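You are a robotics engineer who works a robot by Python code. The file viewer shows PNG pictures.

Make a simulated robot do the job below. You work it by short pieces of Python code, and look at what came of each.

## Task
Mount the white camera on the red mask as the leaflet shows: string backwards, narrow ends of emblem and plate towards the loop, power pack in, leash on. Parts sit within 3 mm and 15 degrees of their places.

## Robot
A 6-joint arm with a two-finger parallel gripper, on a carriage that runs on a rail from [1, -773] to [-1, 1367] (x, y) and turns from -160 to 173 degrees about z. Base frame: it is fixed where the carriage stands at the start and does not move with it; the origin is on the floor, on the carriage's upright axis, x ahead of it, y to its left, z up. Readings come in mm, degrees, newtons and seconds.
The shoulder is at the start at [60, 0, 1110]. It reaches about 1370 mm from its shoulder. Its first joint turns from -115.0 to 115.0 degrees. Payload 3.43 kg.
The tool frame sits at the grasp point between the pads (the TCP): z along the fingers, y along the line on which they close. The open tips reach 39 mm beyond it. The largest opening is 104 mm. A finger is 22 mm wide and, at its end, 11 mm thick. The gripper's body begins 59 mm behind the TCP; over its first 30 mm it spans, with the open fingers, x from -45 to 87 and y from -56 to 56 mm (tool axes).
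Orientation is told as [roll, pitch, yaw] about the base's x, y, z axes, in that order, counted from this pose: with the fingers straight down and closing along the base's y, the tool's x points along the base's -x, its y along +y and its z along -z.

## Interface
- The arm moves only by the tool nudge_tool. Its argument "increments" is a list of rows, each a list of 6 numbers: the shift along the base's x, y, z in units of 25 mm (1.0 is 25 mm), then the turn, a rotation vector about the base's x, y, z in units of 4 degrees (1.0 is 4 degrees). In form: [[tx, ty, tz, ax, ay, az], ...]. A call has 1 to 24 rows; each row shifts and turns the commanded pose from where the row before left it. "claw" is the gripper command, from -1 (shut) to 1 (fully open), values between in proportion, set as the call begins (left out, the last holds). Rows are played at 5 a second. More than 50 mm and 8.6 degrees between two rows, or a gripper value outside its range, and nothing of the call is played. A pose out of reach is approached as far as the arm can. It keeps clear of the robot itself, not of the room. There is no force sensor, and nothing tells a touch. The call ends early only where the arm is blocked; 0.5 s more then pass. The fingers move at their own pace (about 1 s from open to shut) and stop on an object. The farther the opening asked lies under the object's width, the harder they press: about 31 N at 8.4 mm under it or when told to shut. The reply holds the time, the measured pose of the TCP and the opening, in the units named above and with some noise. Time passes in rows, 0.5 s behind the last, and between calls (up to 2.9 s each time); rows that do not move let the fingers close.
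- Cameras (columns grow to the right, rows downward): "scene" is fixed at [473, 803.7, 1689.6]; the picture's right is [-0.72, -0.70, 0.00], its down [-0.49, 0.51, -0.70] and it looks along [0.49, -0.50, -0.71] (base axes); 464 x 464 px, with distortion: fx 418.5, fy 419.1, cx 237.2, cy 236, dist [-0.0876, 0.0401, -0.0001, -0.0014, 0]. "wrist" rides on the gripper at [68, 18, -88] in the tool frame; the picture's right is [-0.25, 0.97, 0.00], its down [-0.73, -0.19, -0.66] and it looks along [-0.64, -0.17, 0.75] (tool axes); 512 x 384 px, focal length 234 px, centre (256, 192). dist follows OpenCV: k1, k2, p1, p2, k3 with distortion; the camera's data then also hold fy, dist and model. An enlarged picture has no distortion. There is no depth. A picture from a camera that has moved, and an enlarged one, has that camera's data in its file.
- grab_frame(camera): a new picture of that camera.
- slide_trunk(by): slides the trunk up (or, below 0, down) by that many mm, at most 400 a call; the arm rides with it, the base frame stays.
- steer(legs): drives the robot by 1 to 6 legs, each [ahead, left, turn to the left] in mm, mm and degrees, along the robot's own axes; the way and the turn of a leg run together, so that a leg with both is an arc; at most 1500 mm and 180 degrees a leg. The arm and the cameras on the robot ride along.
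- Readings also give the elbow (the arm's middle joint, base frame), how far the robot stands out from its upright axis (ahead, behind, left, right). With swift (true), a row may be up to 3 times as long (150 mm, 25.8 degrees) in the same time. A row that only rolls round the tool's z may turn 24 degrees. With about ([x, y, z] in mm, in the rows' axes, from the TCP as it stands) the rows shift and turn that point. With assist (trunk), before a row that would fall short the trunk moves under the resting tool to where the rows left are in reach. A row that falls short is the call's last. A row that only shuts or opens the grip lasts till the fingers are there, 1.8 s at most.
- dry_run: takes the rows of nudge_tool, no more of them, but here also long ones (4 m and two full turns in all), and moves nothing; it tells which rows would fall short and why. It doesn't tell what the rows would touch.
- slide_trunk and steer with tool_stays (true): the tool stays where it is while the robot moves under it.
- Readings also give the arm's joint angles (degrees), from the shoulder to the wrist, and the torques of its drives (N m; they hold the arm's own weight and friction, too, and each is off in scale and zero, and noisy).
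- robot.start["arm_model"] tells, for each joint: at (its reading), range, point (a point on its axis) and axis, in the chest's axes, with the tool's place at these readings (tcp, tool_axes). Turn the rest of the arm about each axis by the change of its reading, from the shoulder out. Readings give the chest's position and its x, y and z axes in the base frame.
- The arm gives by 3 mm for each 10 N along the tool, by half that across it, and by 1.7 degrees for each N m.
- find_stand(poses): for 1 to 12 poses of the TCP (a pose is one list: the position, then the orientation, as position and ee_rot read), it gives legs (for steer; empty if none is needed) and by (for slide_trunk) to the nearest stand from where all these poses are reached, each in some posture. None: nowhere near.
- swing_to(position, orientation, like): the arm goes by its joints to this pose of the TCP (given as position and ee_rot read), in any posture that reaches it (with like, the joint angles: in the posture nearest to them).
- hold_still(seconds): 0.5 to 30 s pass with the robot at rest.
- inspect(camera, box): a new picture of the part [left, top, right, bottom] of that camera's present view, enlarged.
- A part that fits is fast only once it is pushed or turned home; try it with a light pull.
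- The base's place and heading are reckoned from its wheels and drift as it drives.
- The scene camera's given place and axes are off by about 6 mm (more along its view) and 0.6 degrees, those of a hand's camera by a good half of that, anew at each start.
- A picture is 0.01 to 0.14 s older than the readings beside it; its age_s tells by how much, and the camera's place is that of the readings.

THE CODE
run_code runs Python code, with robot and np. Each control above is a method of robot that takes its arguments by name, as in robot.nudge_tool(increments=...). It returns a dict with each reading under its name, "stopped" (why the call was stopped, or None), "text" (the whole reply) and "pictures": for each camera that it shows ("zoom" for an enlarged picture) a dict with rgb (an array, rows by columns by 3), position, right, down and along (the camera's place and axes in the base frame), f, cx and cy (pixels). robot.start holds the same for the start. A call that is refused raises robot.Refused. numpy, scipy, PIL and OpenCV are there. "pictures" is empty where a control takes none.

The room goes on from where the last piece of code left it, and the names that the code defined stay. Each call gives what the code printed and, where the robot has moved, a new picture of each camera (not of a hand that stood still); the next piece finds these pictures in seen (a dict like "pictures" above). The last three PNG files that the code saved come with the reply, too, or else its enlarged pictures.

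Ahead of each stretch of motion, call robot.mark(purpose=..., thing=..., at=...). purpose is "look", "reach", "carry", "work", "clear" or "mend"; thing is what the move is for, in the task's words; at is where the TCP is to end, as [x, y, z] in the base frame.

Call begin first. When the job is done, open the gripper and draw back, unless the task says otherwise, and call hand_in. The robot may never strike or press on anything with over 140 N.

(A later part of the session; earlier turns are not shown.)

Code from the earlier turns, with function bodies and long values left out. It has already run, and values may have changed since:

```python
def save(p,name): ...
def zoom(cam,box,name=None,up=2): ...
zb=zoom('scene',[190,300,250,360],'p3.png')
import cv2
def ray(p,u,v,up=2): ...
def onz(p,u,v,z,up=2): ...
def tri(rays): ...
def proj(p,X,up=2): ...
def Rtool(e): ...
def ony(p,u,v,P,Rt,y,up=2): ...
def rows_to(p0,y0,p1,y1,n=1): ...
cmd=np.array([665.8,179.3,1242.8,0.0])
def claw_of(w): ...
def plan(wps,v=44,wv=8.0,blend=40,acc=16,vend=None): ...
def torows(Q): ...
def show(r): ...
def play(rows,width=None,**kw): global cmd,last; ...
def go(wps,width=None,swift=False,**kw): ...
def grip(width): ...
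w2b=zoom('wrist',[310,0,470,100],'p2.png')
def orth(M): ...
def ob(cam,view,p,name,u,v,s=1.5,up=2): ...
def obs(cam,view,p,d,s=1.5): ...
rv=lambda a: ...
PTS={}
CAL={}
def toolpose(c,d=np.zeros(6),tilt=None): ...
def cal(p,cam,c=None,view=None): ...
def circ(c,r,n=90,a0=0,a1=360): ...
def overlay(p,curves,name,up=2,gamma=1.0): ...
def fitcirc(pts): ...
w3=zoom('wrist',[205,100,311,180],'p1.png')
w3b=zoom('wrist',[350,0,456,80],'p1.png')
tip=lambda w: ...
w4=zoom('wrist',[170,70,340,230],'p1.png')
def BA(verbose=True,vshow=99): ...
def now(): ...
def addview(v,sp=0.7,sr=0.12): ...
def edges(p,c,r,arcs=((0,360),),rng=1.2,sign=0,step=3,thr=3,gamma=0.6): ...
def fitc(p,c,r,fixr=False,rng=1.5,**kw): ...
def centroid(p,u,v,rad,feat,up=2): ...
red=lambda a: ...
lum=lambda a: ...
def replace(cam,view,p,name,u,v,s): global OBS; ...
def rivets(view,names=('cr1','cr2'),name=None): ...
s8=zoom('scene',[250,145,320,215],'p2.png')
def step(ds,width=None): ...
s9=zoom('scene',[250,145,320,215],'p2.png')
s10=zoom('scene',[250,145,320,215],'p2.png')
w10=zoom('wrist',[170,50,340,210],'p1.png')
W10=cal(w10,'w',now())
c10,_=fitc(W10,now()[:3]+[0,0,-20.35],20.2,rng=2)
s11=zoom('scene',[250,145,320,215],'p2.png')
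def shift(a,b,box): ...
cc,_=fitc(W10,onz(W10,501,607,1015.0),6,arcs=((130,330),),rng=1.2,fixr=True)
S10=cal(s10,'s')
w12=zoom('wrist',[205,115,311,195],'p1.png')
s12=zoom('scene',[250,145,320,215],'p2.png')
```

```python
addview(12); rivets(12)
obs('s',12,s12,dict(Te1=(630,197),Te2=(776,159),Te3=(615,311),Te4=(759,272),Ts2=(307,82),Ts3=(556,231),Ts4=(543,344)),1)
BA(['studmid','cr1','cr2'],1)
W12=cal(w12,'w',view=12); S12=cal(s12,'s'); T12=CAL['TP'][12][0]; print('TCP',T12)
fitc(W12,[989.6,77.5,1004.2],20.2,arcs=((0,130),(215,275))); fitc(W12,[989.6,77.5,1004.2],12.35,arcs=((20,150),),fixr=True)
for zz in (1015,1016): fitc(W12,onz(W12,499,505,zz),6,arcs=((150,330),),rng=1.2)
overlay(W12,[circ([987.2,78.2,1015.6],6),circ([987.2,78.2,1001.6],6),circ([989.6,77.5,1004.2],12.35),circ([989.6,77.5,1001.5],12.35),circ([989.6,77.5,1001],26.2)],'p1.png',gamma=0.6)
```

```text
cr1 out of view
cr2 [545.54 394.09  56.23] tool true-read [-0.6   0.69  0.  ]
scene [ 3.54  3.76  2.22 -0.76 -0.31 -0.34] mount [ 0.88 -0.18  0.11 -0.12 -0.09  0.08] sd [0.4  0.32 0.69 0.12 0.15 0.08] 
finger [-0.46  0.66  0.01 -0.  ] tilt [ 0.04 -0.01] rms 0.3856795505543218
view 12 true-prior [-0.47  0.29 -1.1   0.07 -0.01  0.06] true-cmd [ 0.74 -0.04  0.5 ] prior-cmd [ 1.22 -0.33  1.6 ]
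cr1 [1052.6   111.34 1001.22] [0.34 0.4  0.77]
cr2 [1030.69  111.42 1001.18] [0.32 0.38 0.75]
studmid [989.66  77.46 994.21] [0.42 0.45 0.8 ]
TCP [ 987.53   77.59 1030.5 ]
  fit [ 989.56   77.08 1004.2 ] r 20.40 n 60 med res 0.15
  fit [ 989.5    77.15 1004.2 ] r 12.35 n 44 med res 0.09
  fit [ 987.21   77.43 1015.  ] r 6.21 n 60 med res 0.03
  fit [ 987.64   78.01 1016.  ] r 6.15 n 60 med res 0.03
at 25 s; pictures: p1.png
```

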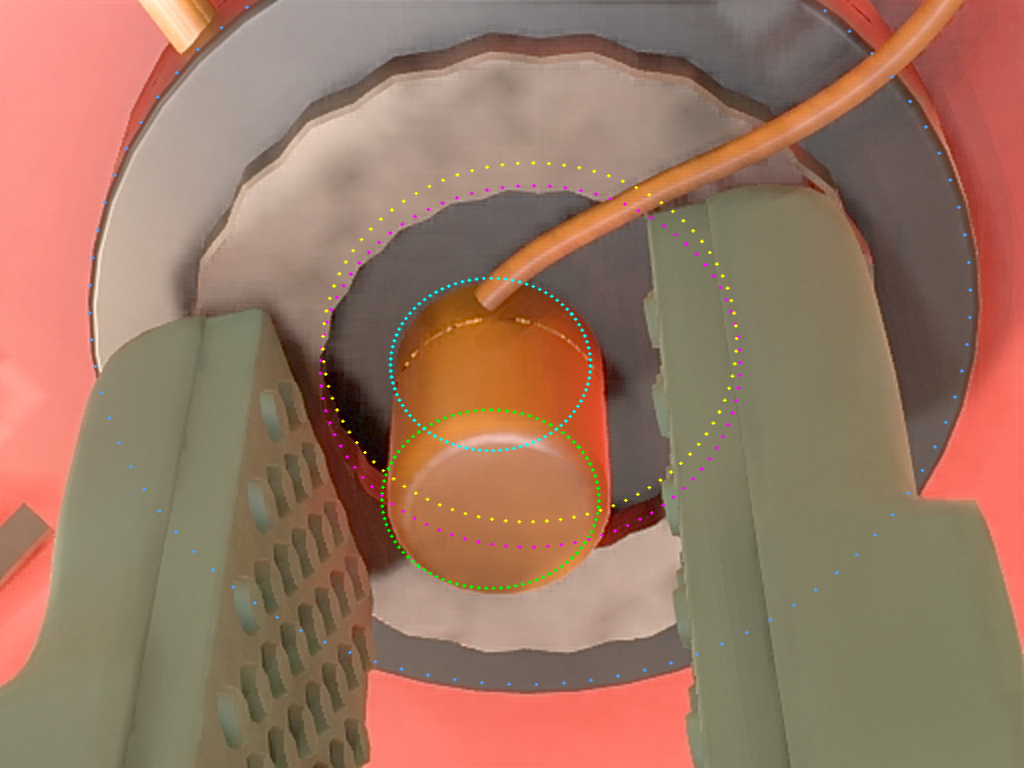

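```python
grip(5)
robot.mark(purpose='carry',thing='leash cap',at=[1041.3,111.5,1028.7])
r=go([[986.8,77.6,1050,-112.3],[1041.3,111.5,1050,-112.3],[1041.3,111.5,1028.7,-112.3]],v=22,acc=9,vend=5,blend=12)
w13=zoom('wrist',[170,50,340,210],'p1.png')
s13=zoom('scene',[235,145,305,215],'p2.png')
```

```text
t 25.9 cmd [ 986.78   77.63 1030.   -112.3 ] meas-cmd [ 0.92  0.37 -1.5 ] rot [0.0, 0.0, -112.4] w 12.2 tq [-0.5, -79.17, 0.18, -13.02, 0.0, 0.06, 0.15] stop None
t 28.0 cmd [1041.3  111.5 1028.7 -112.3] meas-cmd [-0.4 -0.5 -0.1] rot [0.0, 0.0, -112.4] w 12.2 tq [-0.23, -82.81, 0.19, -13.81, -0.03, -0.01, 0.21] stop None
at 28 s; pictures: scene, wrist, p1.png, p2.png
```

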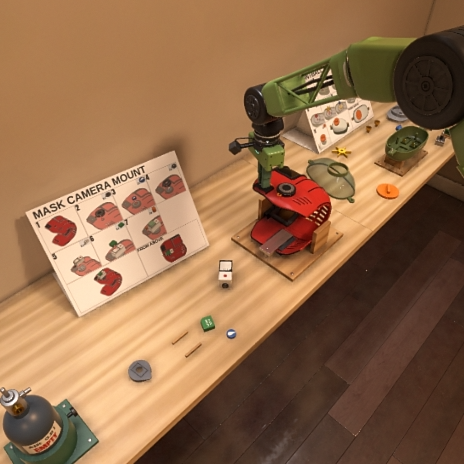

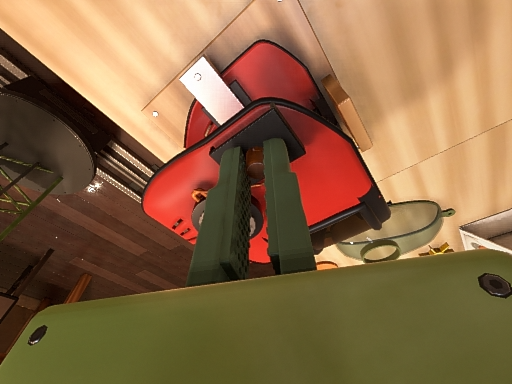

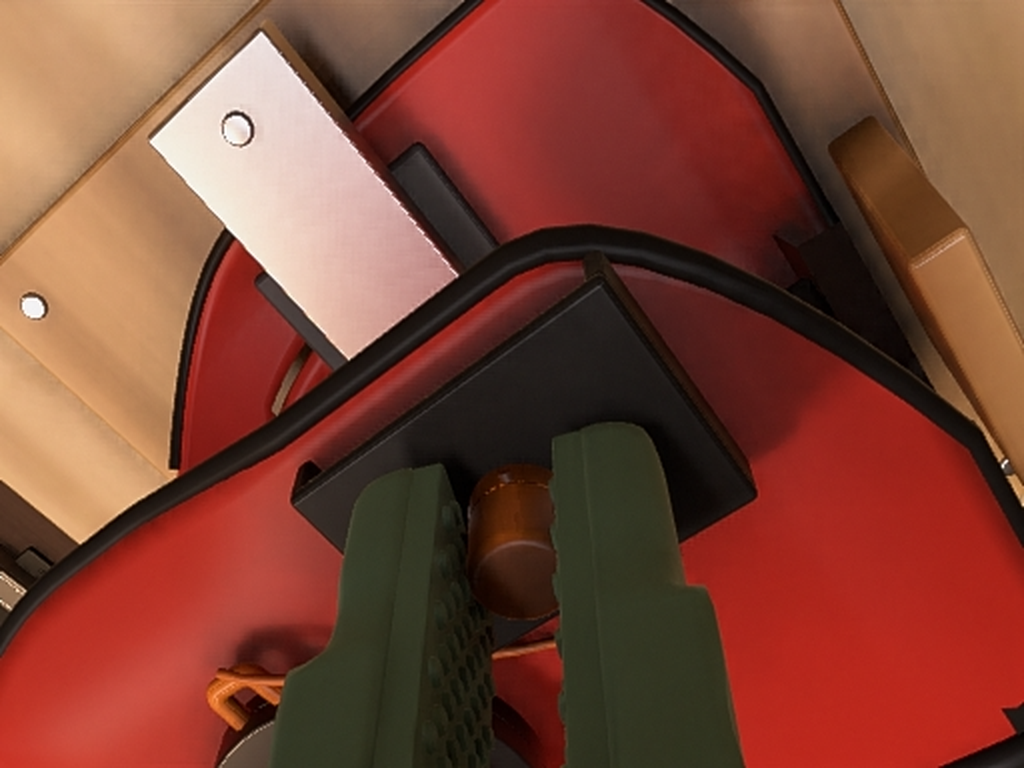

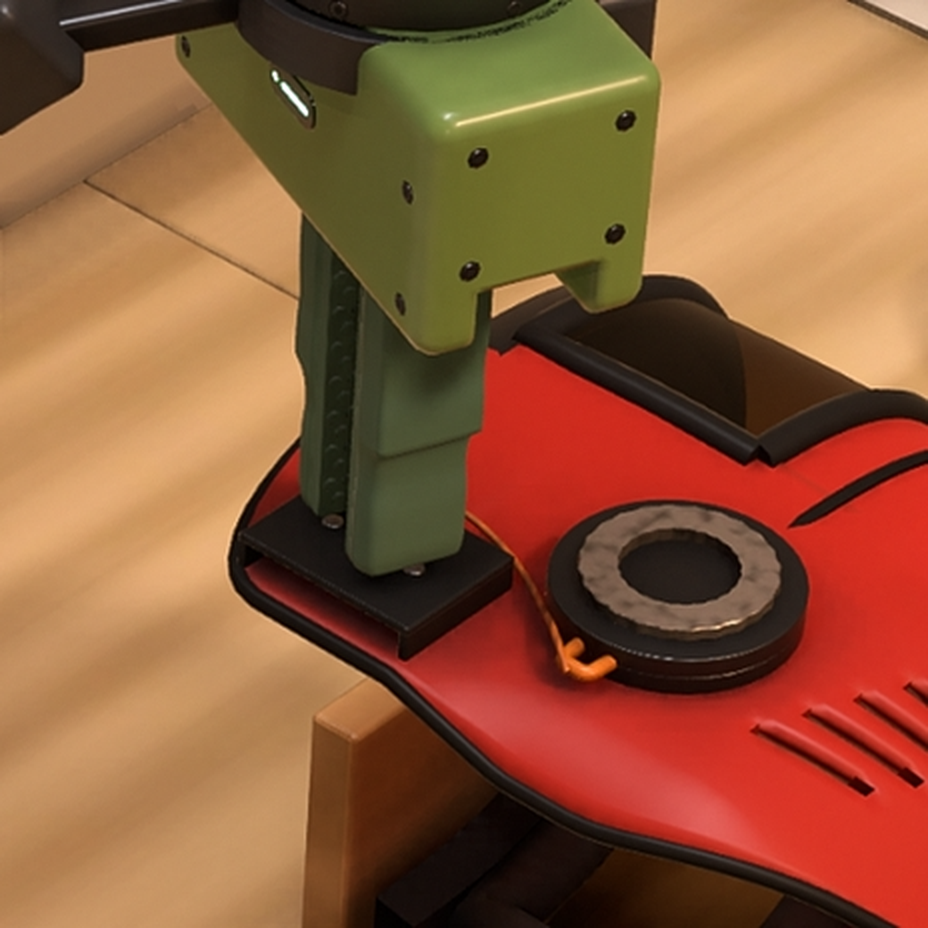

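```python
addview(13)
obs('s',13,s13,dict(Te1=(478,158),Te2=(625,120),Te3=(469,271),Te4=(614,233),Ts2=(186,44),Ts3=(407,192),Ts4=(400,303)),1)
obs('w',13,w13,dict(clampr=(237,128),br2=(34,306),cl1=(757,492),cl3=(293,499),cl4=(603,281)),2)
BA(['cl1','cl2','cl3','cl4'],1); T13=CAL['TP'][13][0]; print(T13)
w13b=zoom('wrist',[212,130,298,230]); W13=cal(w13b,'w',view=13)
overlay(W13,[circ(T13+[-0.3,0.1,-14.9],6.1,30),circ(T13+[-0.3,0.1,-28.7],6.1,30)],'p1.png',gamma=0.5)
s13b=zoom('scene',[250,168,290,208]); overlay(cal(s13b,'s'),[],'p2.png',gamma=0.6)
```

```text
scene [ 3.77  3.44  2.09 -0.75 -0.3  -0.33] mount [ 0.84 -0.16  0.11 -0.11 -0.07  0.09] sd [0.4  0.32 0.69 0.12 0.15 0.08] 
finger [-0.47  0.65  0.01 -0.  ] tilt [ 0.03 -0.01] rms 0.3867085415015823
view 13 true-prior [ 0.24 -0.14  0.79  0.04 -0.04 -0.04] true-cmd [-0.16 -0.64  0.69] prior-cmd [-0.4 -0.5 -0.1]
cl1 [1064.07   93.92 1000.04] [0.36 0.45 0.82]
cl2 [1018.49   94.39 1000.63] [0.7  0.64 1.  ]
cl3 [1019.08  127.13 1000.07] [0.33 0.38 0.78]
cl4 [1063.86  126.8  1000.47] [0.38 0.45 0.82]
[1041.14  110.86 1029.39]
at 28 s; pictures: p1.png, p2.png
```

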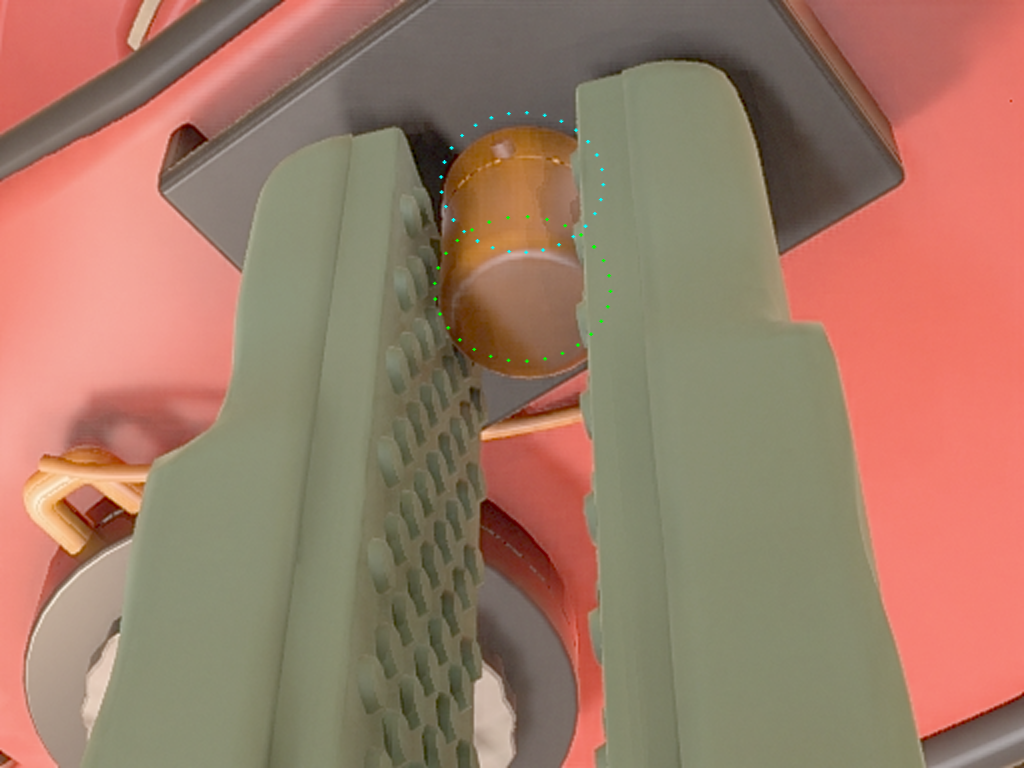

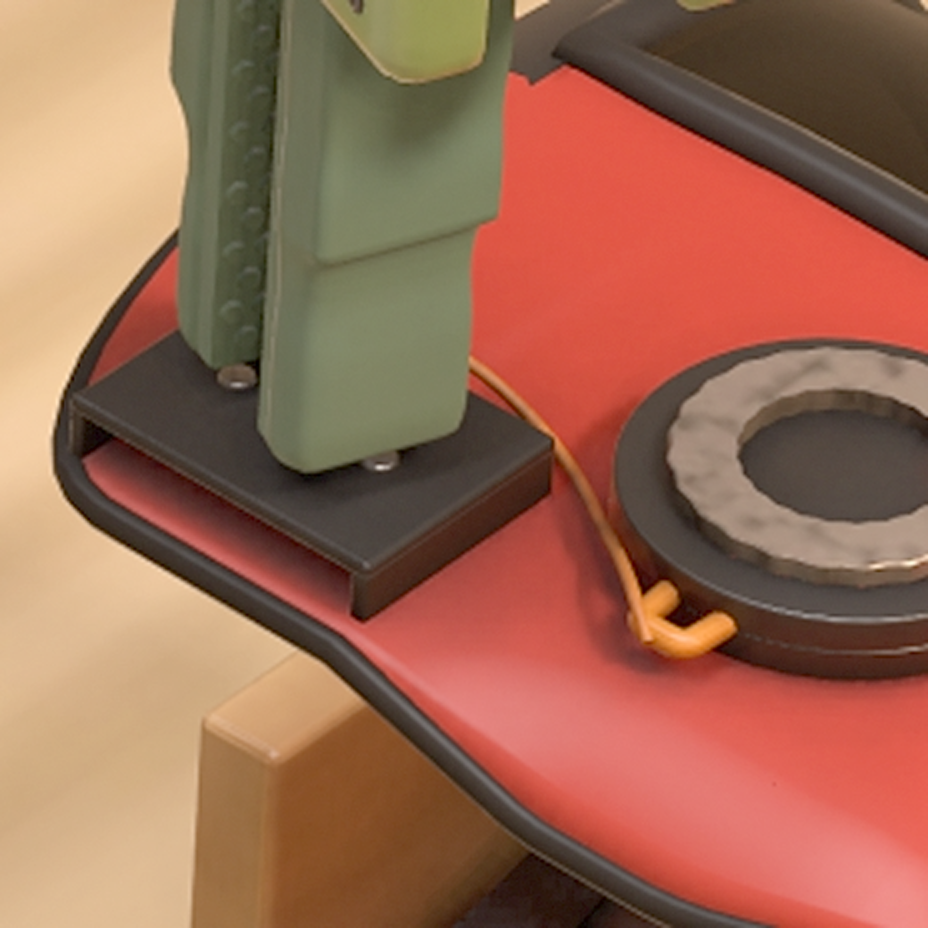

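```python
def calT(p): return cal(p,'w',np.zeros(4)*1.0)   # frame: TCP at origin, yaw 0  (x=-tool x, y=tool y)
for nm,p in(('w3',w3),('w4',w4),('w12',w12),('w13',w13),('w13b',w13b)):
    Q=calT(p); print(nm)
    c0={'w3':(506,666),'w4':(522,478),'w12':(499,505),'w13':(520,574),'w13b':(526,305)}[nm]
    for zz in (-15,-12.5):
        fitc(Q,onz(Q,*c0,zz),6.2,arcs=((-100,35),),rng=0.9,fixr=True)
```

```text
w3
  fit [  0.95   0.19 -15.  ] r 6.20 n 45 med res 0.06
  fit [ -0.91   0.74 -12.5 ] r 6.20 n 45 med res 0.07
w4
  fit [  1.11   0.13 -15.  ] r 6.20 n 40 med res 0.12
  fit [ -0.8    0.53 -12.5 ] r 6.20 n 37 med res 0.08
w12
  fit [ -0.08  -0.13 -15.  ] r 6.20 n 45 med res 0.02
  fit [ -1.94   0.42 -12.5 ] r 6.20 n 45 med res 0.05
w13
  fit [  1.31  -0.21 -15.  ] r 6.20 n 43 med res 0.04
  fit [ -0.51   0.38 -12.5 ] r 6.20 n 41 med res 0.06
w13b
  fit [  1.46  -0.18 -15.  ] r 6.20 n 44 med res 0.05
  fit [ -0.4    0.39 -12.5 ] r 6.20 n 42 med res 0.05
at 28 s; pictures: none, as the robot has not moved
```

```python
robot.mark(purpose='carry',thing='leash cap',at=[1041.3,111.5,1026.2])
r=step([(0,0,-1.3),(0,0,-1.2)])
s14=zoom('scene',[235,145,305,215]); print('gripper px',shift(s13,s14,(440,100,650,290)))
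w14=zoom('wrist',[212,130,298,230],'p1.png'); Q=calT(w14)
fitc(Q,[1.4,-0.2,-15],6.2,arcs=((-100,35),),rng=1.2,fixr=True)
```

```text
t 28.5 cmd [1041.3  111.5 1026.2 -112.3] meas-cmd [-0.1 -0.2  2.3] rot [0.0, 0.0, -112.4] w 12.2 tq [-2.57, -77.47, -0.12, -11.09, 0.5, 0.71, 0.18] stop None
gripper px [-3.3   2.98]
  fit [  1.48  -0.18 -15.  ] r 6.20 n 45 med res 0.06
at 29 s; pictures: scene, wrist, p1.png
```

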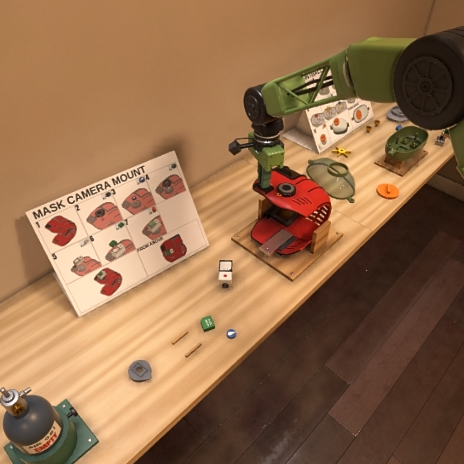

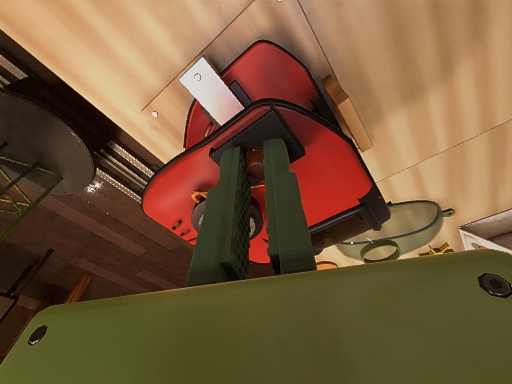

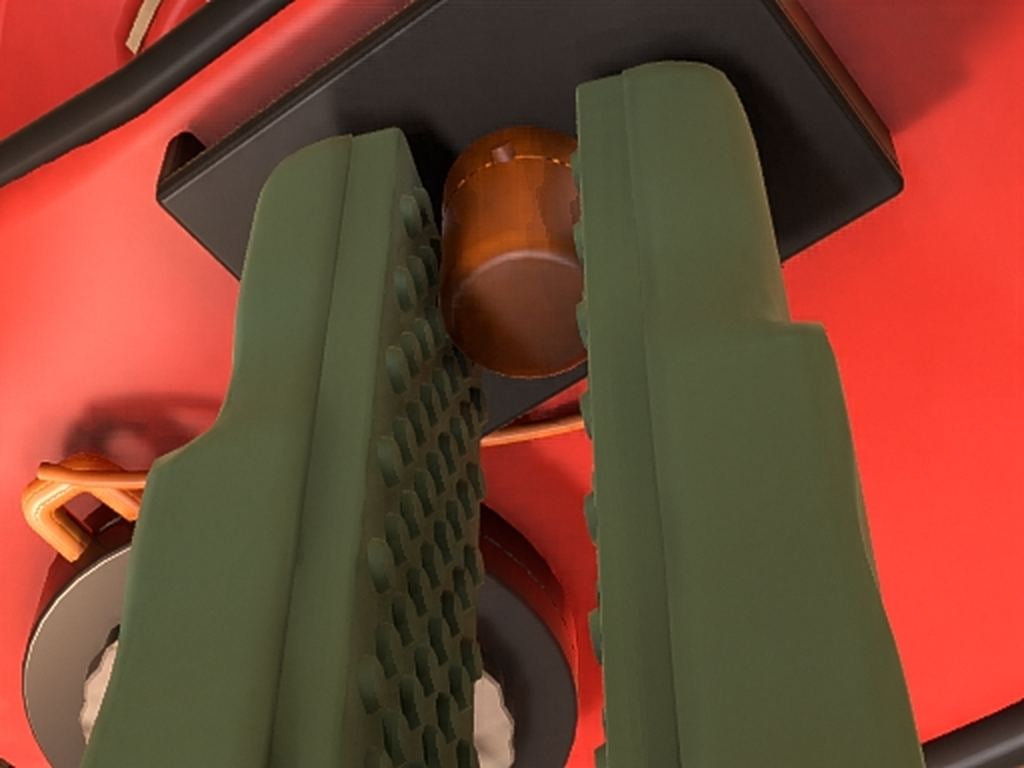

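```python
ZB=cal(zb,'s'); W2B=cal(w2b,'w',view=2); W3B=cal(w3b,'w',view=3)
ob('w',3,w3b,'embtip',264,392,4)
for Q in (ZB,W2B,W3B):
    ce,re_=fitc(Q,[878.5,401.5,788.2],11.8,arcs=((-110,20),) if Q is not ZB else ((0,360),),rng=1.5)
tp=onz(W2B,93,230,788.3); a=onz(W2B,200,84,788.3); b=onz(W2B,250,186,788.3); print(tp,(a+b)/2,np.degrees(np.arctan2(*(tp-(a+b)/2)[1::-1])))
SF=cal(zoom('scene',[20,140,220,330]),'s'); print('leaflet',onz(SF,140,419,781,1),onz(SF,439,259,781,1))
robot.mark(purpose='clear',thing='leash cap',at=[1041.3,111.5,1060])
grip(23)
s15=zoom('scene',[250,168,290,208],'p2.png')
w15=zoom('wrist',[212,130,298,230],'p1.png')
```

```text
fit [879.7  401.38 788.2 ] r 11.84 n 117 med res 0.04
  fit [879.46 401.43 788.2 ] r 11.93 n 44 med res 0.02
  fit [879.51 401.37 788.2 ] r 11.93 n 44 med res 0.01
[875.38 391.74 788.3 ] [881.03 404.29 788.3 ] -114.23095731703208
leaflet [1202.46  641.32  781.  ] [1141.63  229.68  781.  ]
t 29.2 cmd [1041.3  111.5 1026.2 -112.3] meas-cmd [ 0.1 -0.2 -0.2] rot [0.1, -0.1, -112.2] w 23.0 tq [0.51, -81.24, 0.43, -14.02, -0.05, 0.1, 0.24] stop None
at 29 s; pictures: scene, wrist, p2.png, p1.png
```

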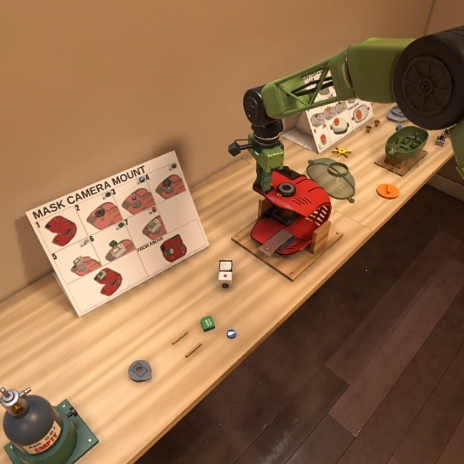

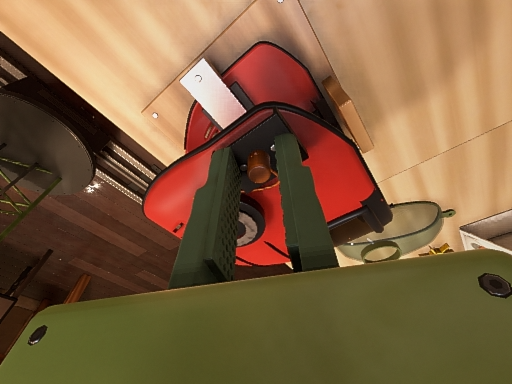

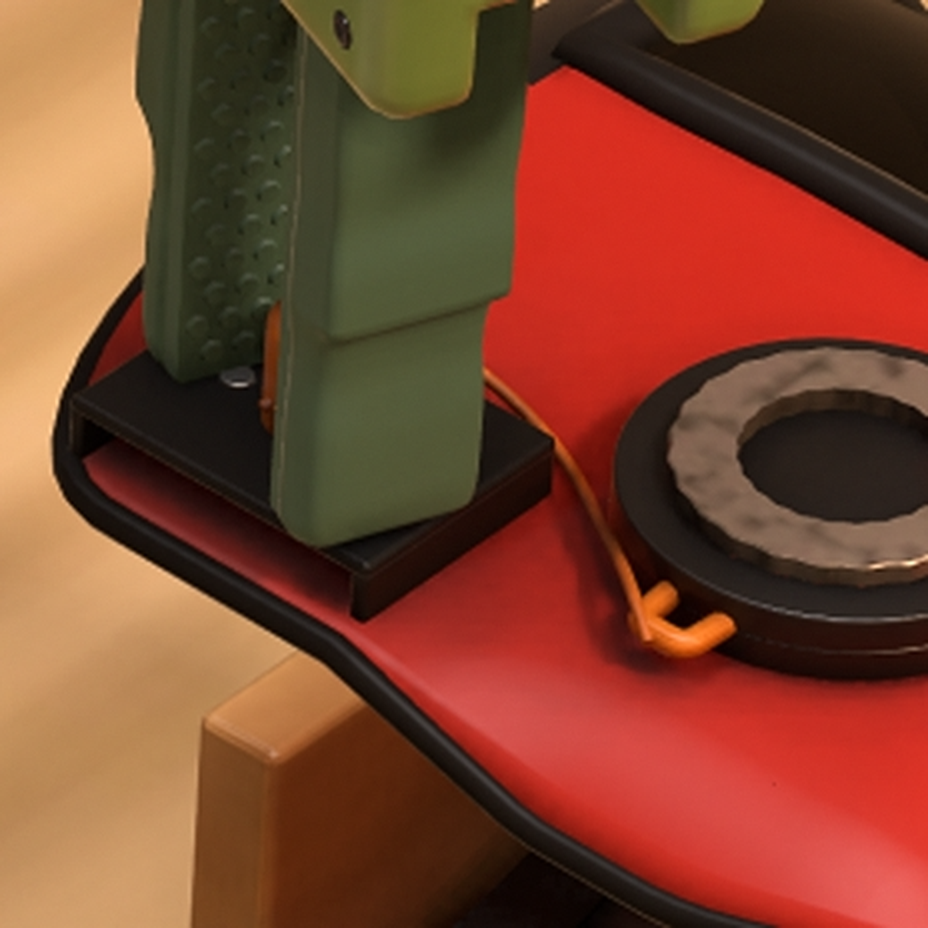

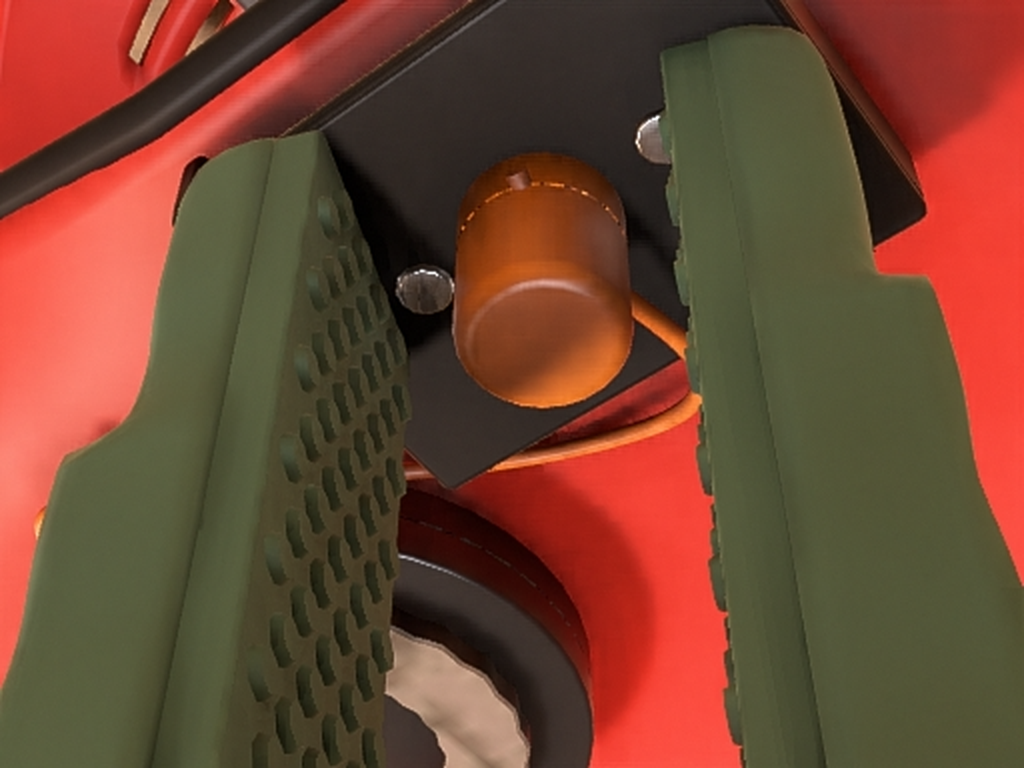

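```python
robot.mark(purpose='reach',thing='emblem',at=[879.5,401.0,808.8])
r=go([[1041.3,111.5,1075,-112.3],[950,270,1040,-50],[879.5,401,900,10],[879.5,401,808.8,10]],width=33,v=48,wv=8.4,acc=16,vend=10,blend=[25,90,55])
w16=zoom('wrist',[205,110,311,190],'p1.png')
s16=zoom('scene',[195,290,265,360],'p2.png')
Q=cal(w16,'w',now()); ce,re_=fitc(Q,[879.5,401.4,788.2],11.9,rng=2.5); print(ce-now()[:3])
```

```text
t 33.7 cmd [879.5 401.  808.8  10. ] meas-cmd [-2.   1.3  0.2] rot [-0.3, 0.1, 9.9] w 32.7 tq [-0.2, -77.63, 0.46, -7.38, -0.12, 0.01, 0.35] stop None
  fit [879.22 402.83 788.2 ] r 11.81 n 120 med res 0.01
[  1.72   0.53 -20.8 ]
at 34 s; pictures: scene, wrist, p1.png, p2.png
```

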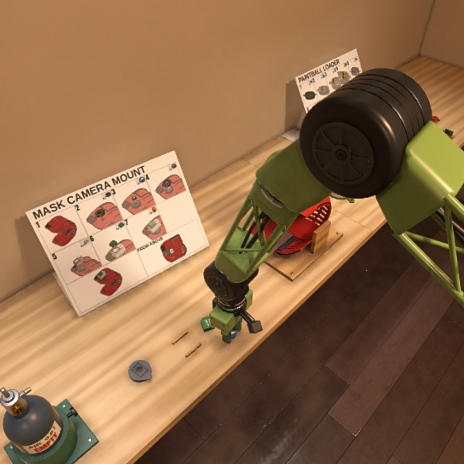

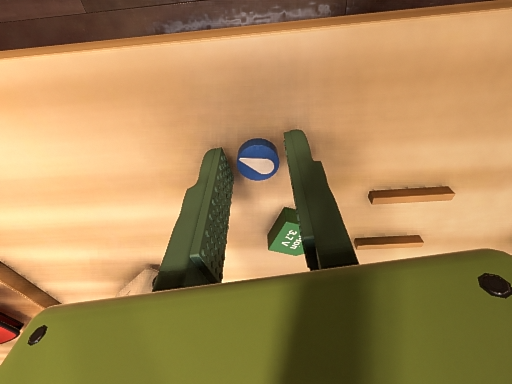

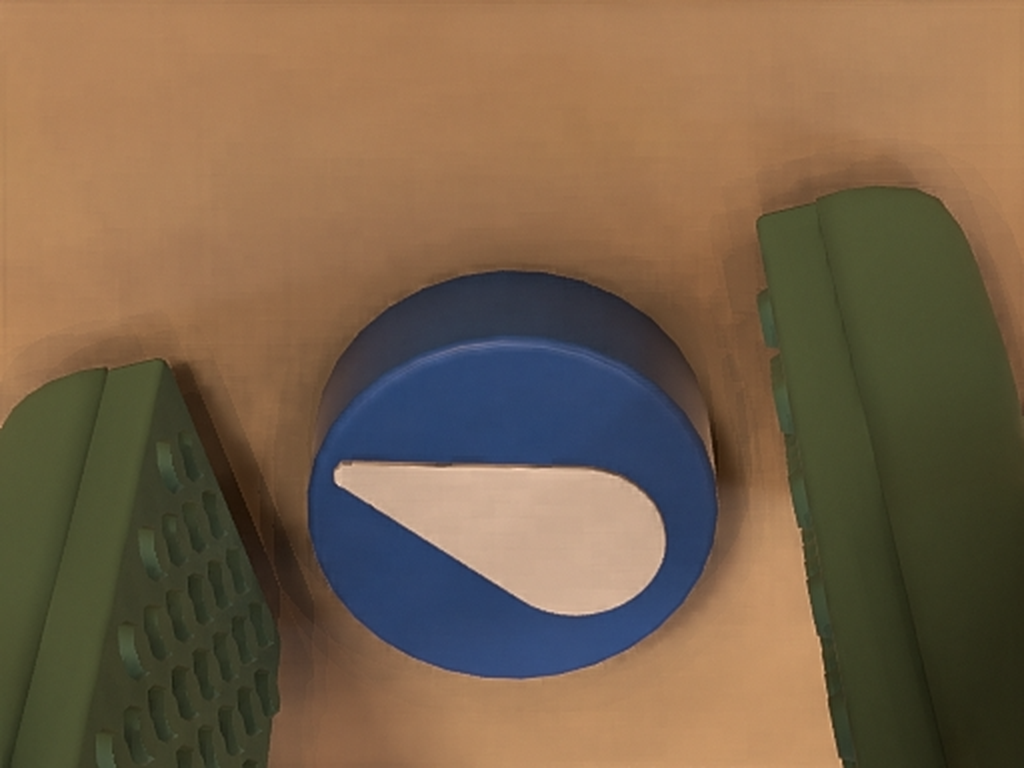

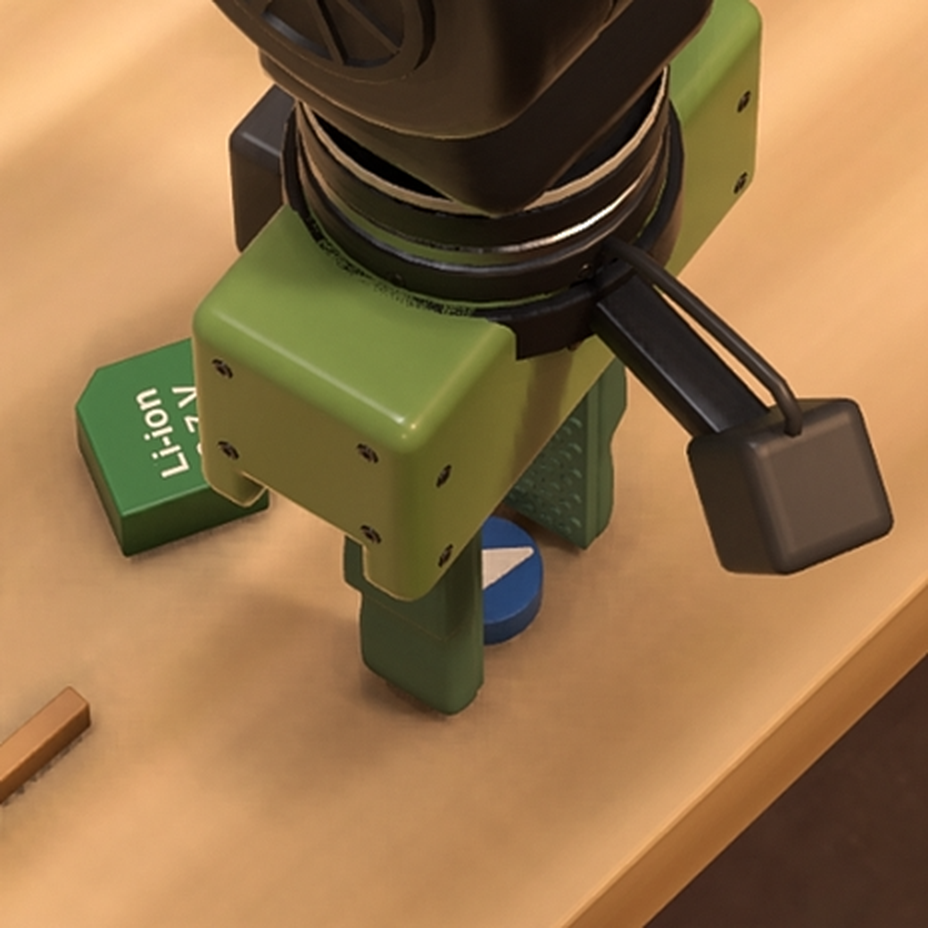

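```python
addview(16)
ob('w',16,w16,'emb',*proj(Q,ce),1.5); ob('w',16,w16,'embtip',335,475,3)
ob('s',None,zb,'emb',*proj(ZB,[879.7,401.38,788.2]),0.8); ob('w',2,w2b,'emb',*proj(W2B,[879.46,401.43,788.2]),2); ob('w',3,w3b,'emb',*proj(W3B,[879.51,401.37,788.2]),3)
obs('s',16,s16,dict(Ts1=(444,475),Ts2=(446,556),Ts3=(744,101),Ts4=(740,182)),1.5)
BA(['emb','embtip','studmid'],1); print(CAL['TP'][16][0],PTS['emb']-CAL['TP'][16][0])
ez=(PTS['emb']-CAL['TP'][16][0])[2]
robot.mark(purpose='reach',thing='emblem',at=[879.5,401.0,808.8])
grip(14)
w17=zoom('wrist',[205,110,311,190],'p1.png'); Q=calT(w17)
eT,re_=fitc(Q,[1.7,0,ez],11.85,rng=2,arcs=((-60,60),(120,240)))
```

```text
scene [ 3.65  3.27  3.15 -0.71 -0.27 -0.32] mount [ 0.9  -0.18  0.04 -0.12 -0.07  0.08] sd [0.38 0.31 0.68 0.12 0.15 0.08] 
finger [-0.45  0.68  0.02 -0.  ] tilt [0.02 0.02] rms 0.3945500375784171
view 16 true-prior [ 0.28 -0.97 -0.03 -0.13 -0.01  0.05] true-cmd [-1.72  0.33  0.17] prior-cmd [-2.   1.3  0.2]
emb [879.38 401.79 788.35] [0.47 0.42 0.88]
embtip [874.96 392.1  789.25] [0.51 0.43 0.98]
studmid [989.68  77.5  993.96] [0.4  0.42 0.79]
[877.78 401.33 808.97] [  1.6    0.46 -20.62]
t 34.4 cmd [879.5 401.  808.8  10. ] meas-cmd [-2.   1.3  0.3] rot [-0.3, 0.1, 9.9] w 23.4 tq [0.39, -76.88, 0.25, -6.5, -0.07, 0.09, 0.28] stop None
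  fit [  1.95  -0.08 -20.62] r 11.89 n 79 med res 0.04
at 34 s; pictures: scene, wrist, p1.png
```

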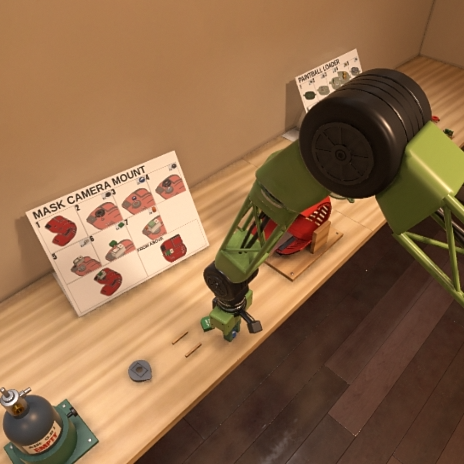

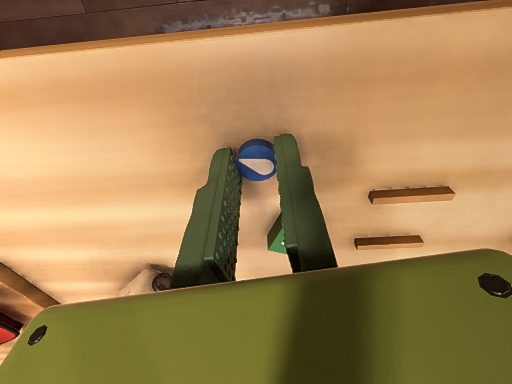

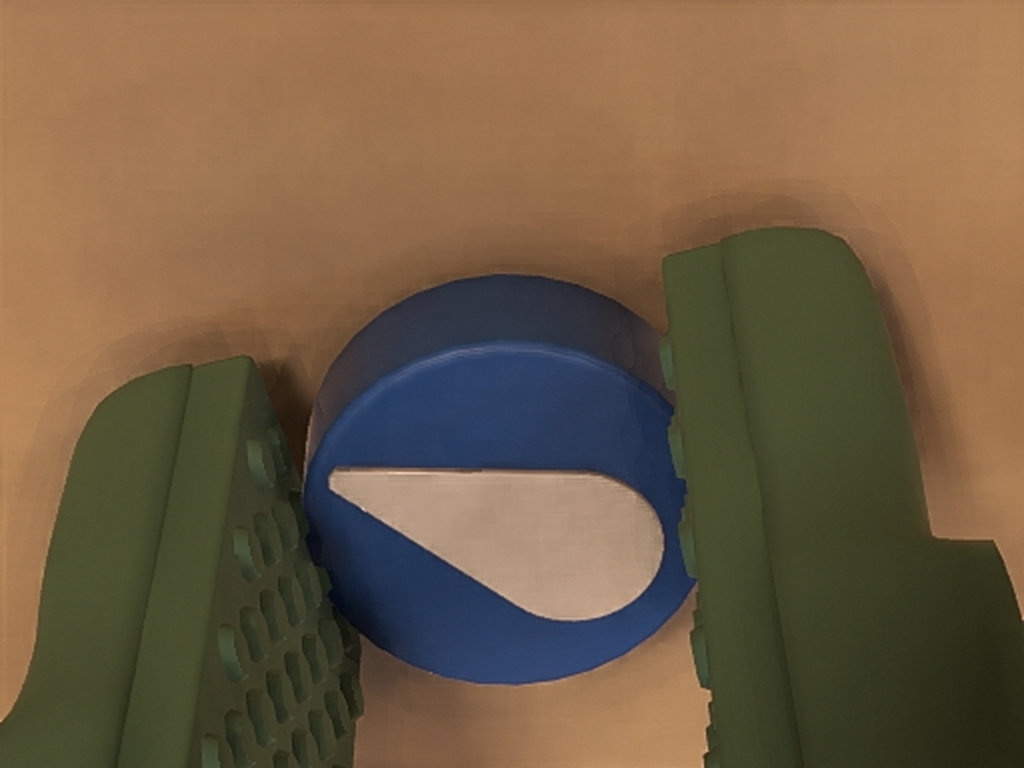

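```python
hd=lambda a,b:float(np.degrees(np.arctan2(b[1]-a[1],b[0]-a[0])))
h1=hd(onz(Q,585,471,-20),onz(Q,340,469,-20)); h2=hd(onz(Q,520,604,-20),onz(Q,333,493,-20)); he=(h1+h2)/2; print(h1,h2,he)
psi=(90-he)-360; print(psi)
RC=np.array([989.65,77.45])
def tcp_for(target,off,psi): return np.array(target[:2])-(rv([0,0,psi])@np.r_[off[:2],0])[:2]
t=tcp_for(RC,eT,psi); print(t)
robot.mark(purpose='carry',thing='emblem',at=[float(t[0]),float(t[1]),1037])
r=go([[879.5,401,890,10],[940,240,1065,-75],[*t,1085,psi],[*t,1037,psi]],v=48,wv=8.4,acc=16,vend=9,blend=[60,90,35])
w18=zoom('wrist',[185,90,325,200],'p1.png')
s18=zoom('scene',[250,145,320,215],'p2.png')
```

```text
-105.29244997008809 -140.93906512931866 -123.11575754970337
-146.88424245029663
[991.33  78.44]
t 39.7 cmd [ 991.33   78.44 1041.31 -146.88] meas-cmd [-1.13 -0.44  0.09] rot [0.1, 0.0, -146.6] w 23.4 tq [0.94, -79.2, 0.36, -13.55, -0.18, 0.01, 0.13] stop None
t 40.2 cmd [ 991.33   78.44 1037.   -146.88] meas-cmd [-1.23 -0.14 -0.5 ] rot [0.0, 0.0, -146.6] w 23.4 tq [-0.34, -80.61, 0.83, -13.01, -0.05, 0.01, 0.19] stop None
at 40 s; pictures: scene, wrist, p1.png, p2.png
```

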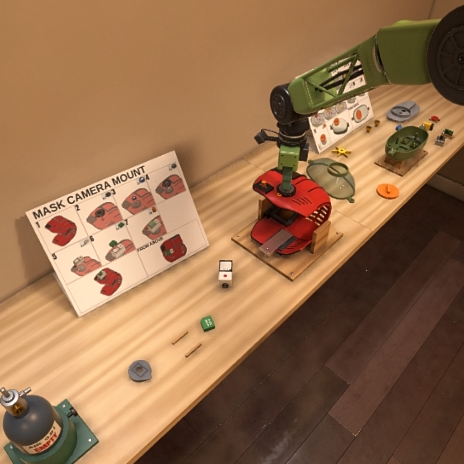

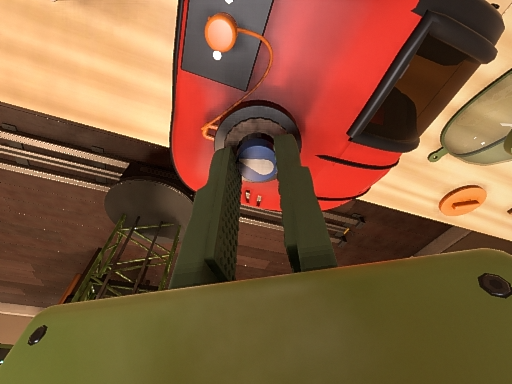

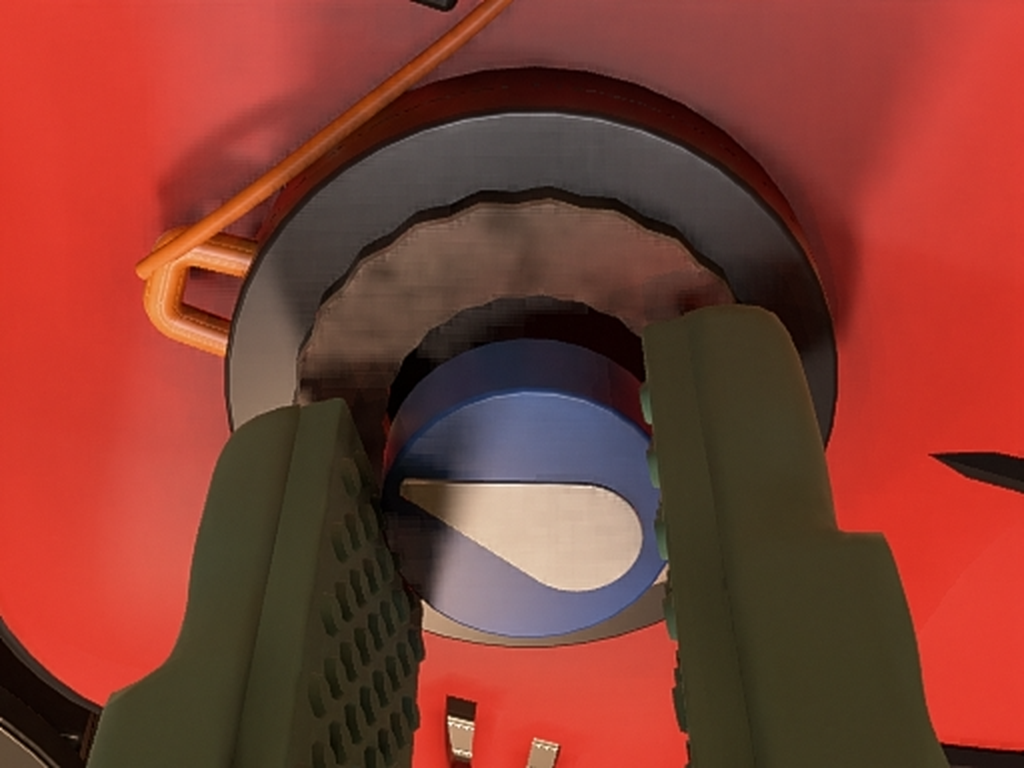

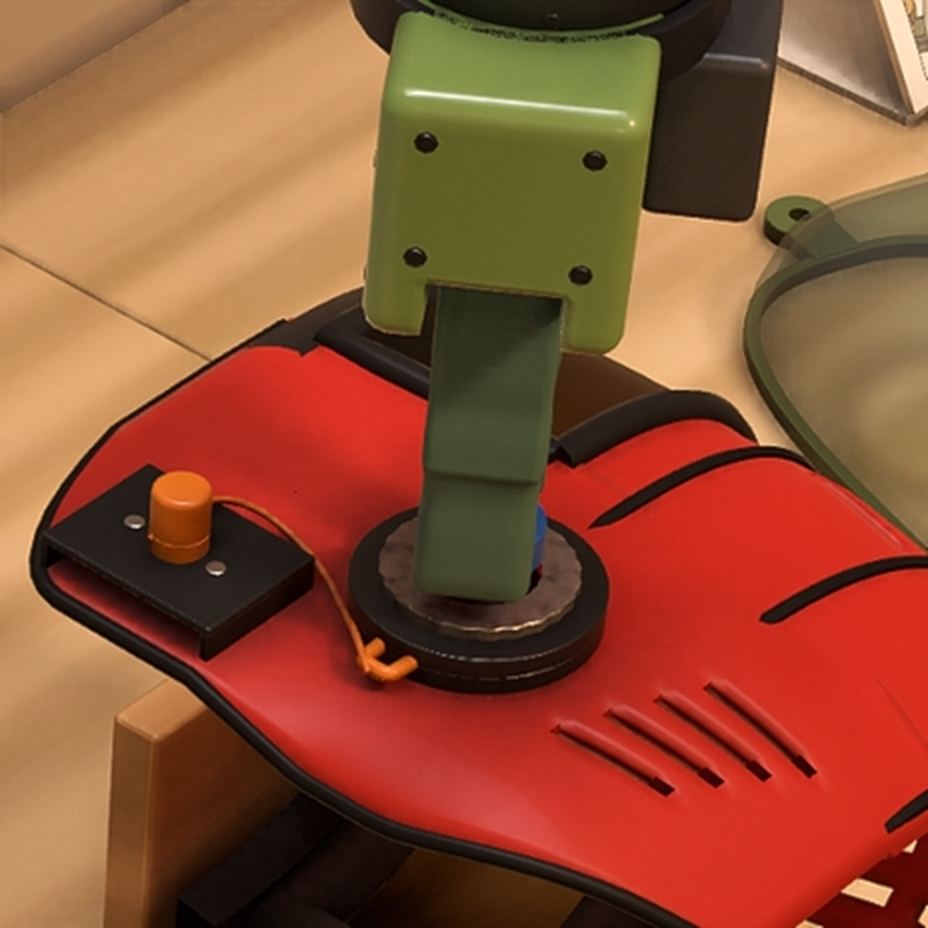

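```python
addview(18); rivets(18,('cr2',))
obs('s',18,s18,dict(Te1=(426,142),Te2=(595,160),Te3=(415,257),Te4=(581,274)),1)
S13=cal(s13,'s'); cs,_=fitc(S13,[989.6,77.4,1004.7],12.35,arcs=((60,200),),fixr=True,rng=0.9); cs2,_=fitc(S13,[989.6,77.4,1004.7],20.2,arcs=((230,390),),rng=0.9); cs3,_=fitc(S13,[989.6,77.4,1001.6],26.2,arcs=((250,380),),rng=0.9)
cs4,_=fitc(S13,[989.6,77.4,1004.7],20.2,rng=0.6); cs5,_=fitc(S13,[989.6,77.4,1004.7],12.35,rng=0.6)
ob('s',None,s13,'ringM',*proj(S13,(cs4+cs5)/2),0.8)
W12=cal(w12,'w',view=12); c,_=fitc(W12,[989.8,77.4,1004.7],12.35,arcs=((20,150),),fixr=True); ob('w',12,w12,'ringM',*proj(W12,c),3)
W18=cal(w18,'w',now()); c,_=fitc(W18,[989.6,77.4,1004.7],12.35,arcs=((-30,100),),fixr=True,rng=2); fitc(W18,c,20.2,arcs=((-40,110),),fixr=True,rng=0.7);fitc(W18,c-[0,0,3.1],26.2,arcs=((-60,120),(195,230)),rng=1)
ob('w',18,w18,'ringM',*proj(W18,c),2)
BA(['ringM','studmid'],1); T=CAL['TP'][18][0]
W18=cal(w18,'w',view=18)
e,_=fitc(W18,np.r_[T[:2]+(rv([0,0,psi])@eT)[:2],T[2]+ez],11.85,arcs=((-20,80),(160,260)),rng=1)
print('TCP',T,'emblem',e,'pocket-emblem',PTS['ringM']-e)
overlay(W18,[circ(PTS['ringM'],12.35),circ(e-[0,0,7.3],11.85),circ(np.r_[e[:2],PTS['ringM'][2]],11.85)],'p1.png',gamma=0.6)
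```

```text
cr2 [525.92 401.5   50.92] tool true-read [0.47 0.24 0.  ]
  fit [ 989.53   77.61 1004.7 ] r 12.35 n 47 med res 0.07
  fit [ 989.54   77.61 1004.7 ] r 20.18 n 54 med res 0.11
  fit [ 989.52   77.65 1001.6 ] r 26.12 n 44 med res 0.02
  fit [ 989.35   77.8  1004.7 ] r 20.37 n 112 med res 0.10
  fit [ 989.57   77.57 1004.7 ] r 12.39 n 120 med res 0.05
  fit [ 989.71   77.52 1004.7 ] r 12.35 n 44 med res 0.09
  fit [ 989.8    77.63 1004.7 ] r 12.35 n 43 med res 0.06
  fit [ 989.84   77.62 1004.7 ] r 20.20 n 48 med res 0.16
  fit [ 989.8    77.45 1001.6 ] r 25.89 n 70 med res 0.05
scene [ 3.78  3.08  2.97 -0.71 -0.27 -0.33] mount [ 0.92 -0.18  0.02 -0.13 -0.08  0.09] sd [0.38 0.31 0.68 0.12 0.15 0.08] 
finger [-0.45  0.68  0.02 -0.  ] tilt [0.02 0.02] rms 0.3889479748835443
view 18 true-prior [ 0.59  0.12  0.86  0.01  0.   -0.  ] true-cmd [-0.64 -0.02  0.36] prior-cmd [-1.23 -0.14 -0.5 ]
ringM [ 989.61   77.45 1004.32] [0.3  0.35 0.74]
studmid [989.62  77.5  993.85] [0.4  0.4  0.78]
  fit [ 989.02   77.32 1016.74] r 11.68 n 68 med res 0.03
TCP [ 990.69   78.42 1037.36] emblem [ 989.02   77.32 1016.74] pocket-emblem [  0.58   0.12 -12.42]
at 40 s; pictures: p1.png
```

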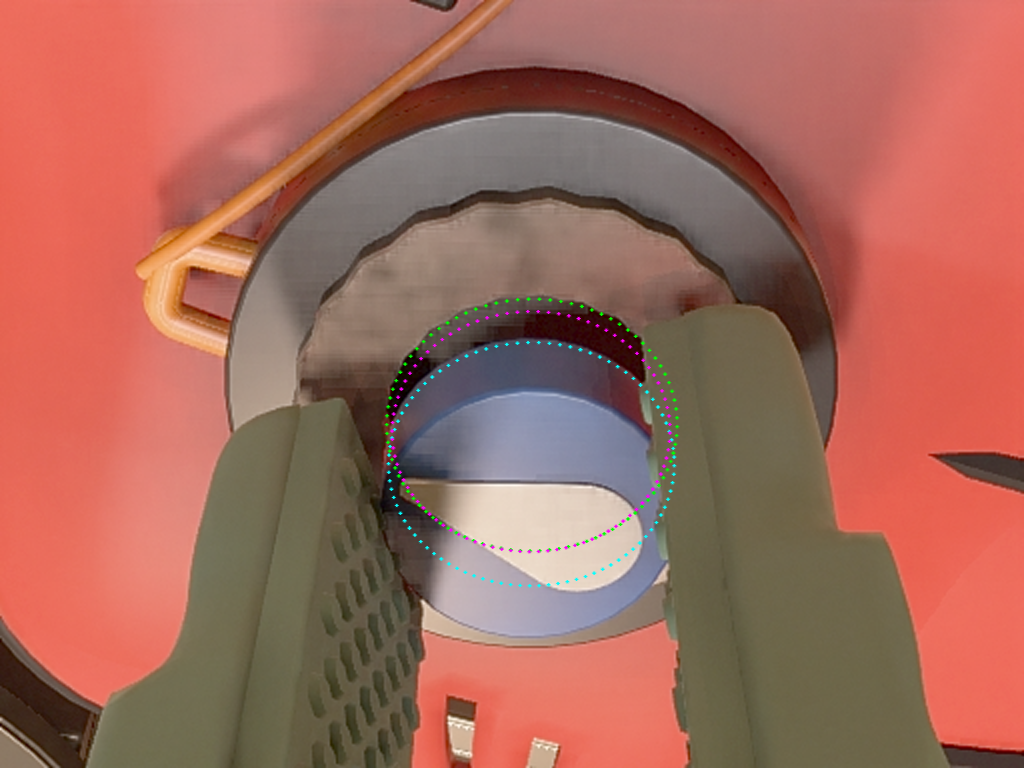

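```python
robot.mark(purpose='carry',thing='emblem',at=[991.9,78.5,1029])
r=step([(0.6,0.1,-2),(0,0,-2.2)])
w19=zoom('wrist',[205,100,311,180]); s19=zoom('scene',[250,145,320,215])
addview(19); rivets(19,('cr2',))
sh=shift(s18,s19,(400,110,620,300)); print(sh)
obs('s',19,s19,{k:np.array(v)+sh for k,v in dict(Te1=(426,142),Te2=(595,160),Te3=(415,257),Te4=(581,274)).items()},1)
W19=cal(w19,'w',now()); c,_=fitc(W19,PTS['ringM'],12.35,arcs=((-30,100),),fixr=True,rng=2); ob('w',19,w19,'ringM',*proj(W19,c),3)
BA(['ringM'],1); T=CAL['TP'][19][0]; W19=cal(w19,'w',view=19)
e=np.r_[T[:2]+(rv([0,0,psi])@eT)[:2],T[2]+ez]
print('TCP',T,'emblem',e,'pocket-emblem',PTS['ringM']-e)
overlay(W19,[circ(PTS['ringM'],12.35),circ(e-[0,0,7.3],11.85)],'p1.png',gamma=0.6)
```

```text
t 41.0 cmd [ 991.93   78.54 1032.8  -146.88] meas-cmd [-1.63 -0.54 -0.5 ] rot [0.0, 0.0, -146.6] w 23.4 tq [-0.05, -80.22, 0.36, -13.5, -0.18, 0.19, 0.22] stop None
cr2 [537.13 399.25  52.07] tool true-read [0.09 0.53 0.  ]
[-1.41 23.42]
  fit [ 989.79   77.02 1004.32] r 12.35 n 41 med res 0.09
scene [ 3.82  3.03  2.98 -0.7  -0.27 -0.33] mount [ 0.91 -0.18  0.03 -0.13 -0.07  0.09] sd [0.38 0.31 0.68 0.12 0.15 0.08] 
finger [-0.45  0.68  0.02 -0.  ] tilt [0.02 0.02] rms 0.3865727400361496
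view 19 true-prior [ 0.12  0.44  0.22  0.   -0.01 -0.  ] true-cmd [-1.51 -0.1  -0.28] prior-cmd [-1.63 -0.54 -0.5 ]
ringM [ 989.62   77.37 1004.23] [0.29 0.32 0.73]
TCP [ 990.42   78.44 1032.52] emblem [ 988.74   77.45 1011.9 ] pocket-emblem [ 0.88 -0.08 -7.67]
at 41 s; pictures: scene, wrist, p1.png
```

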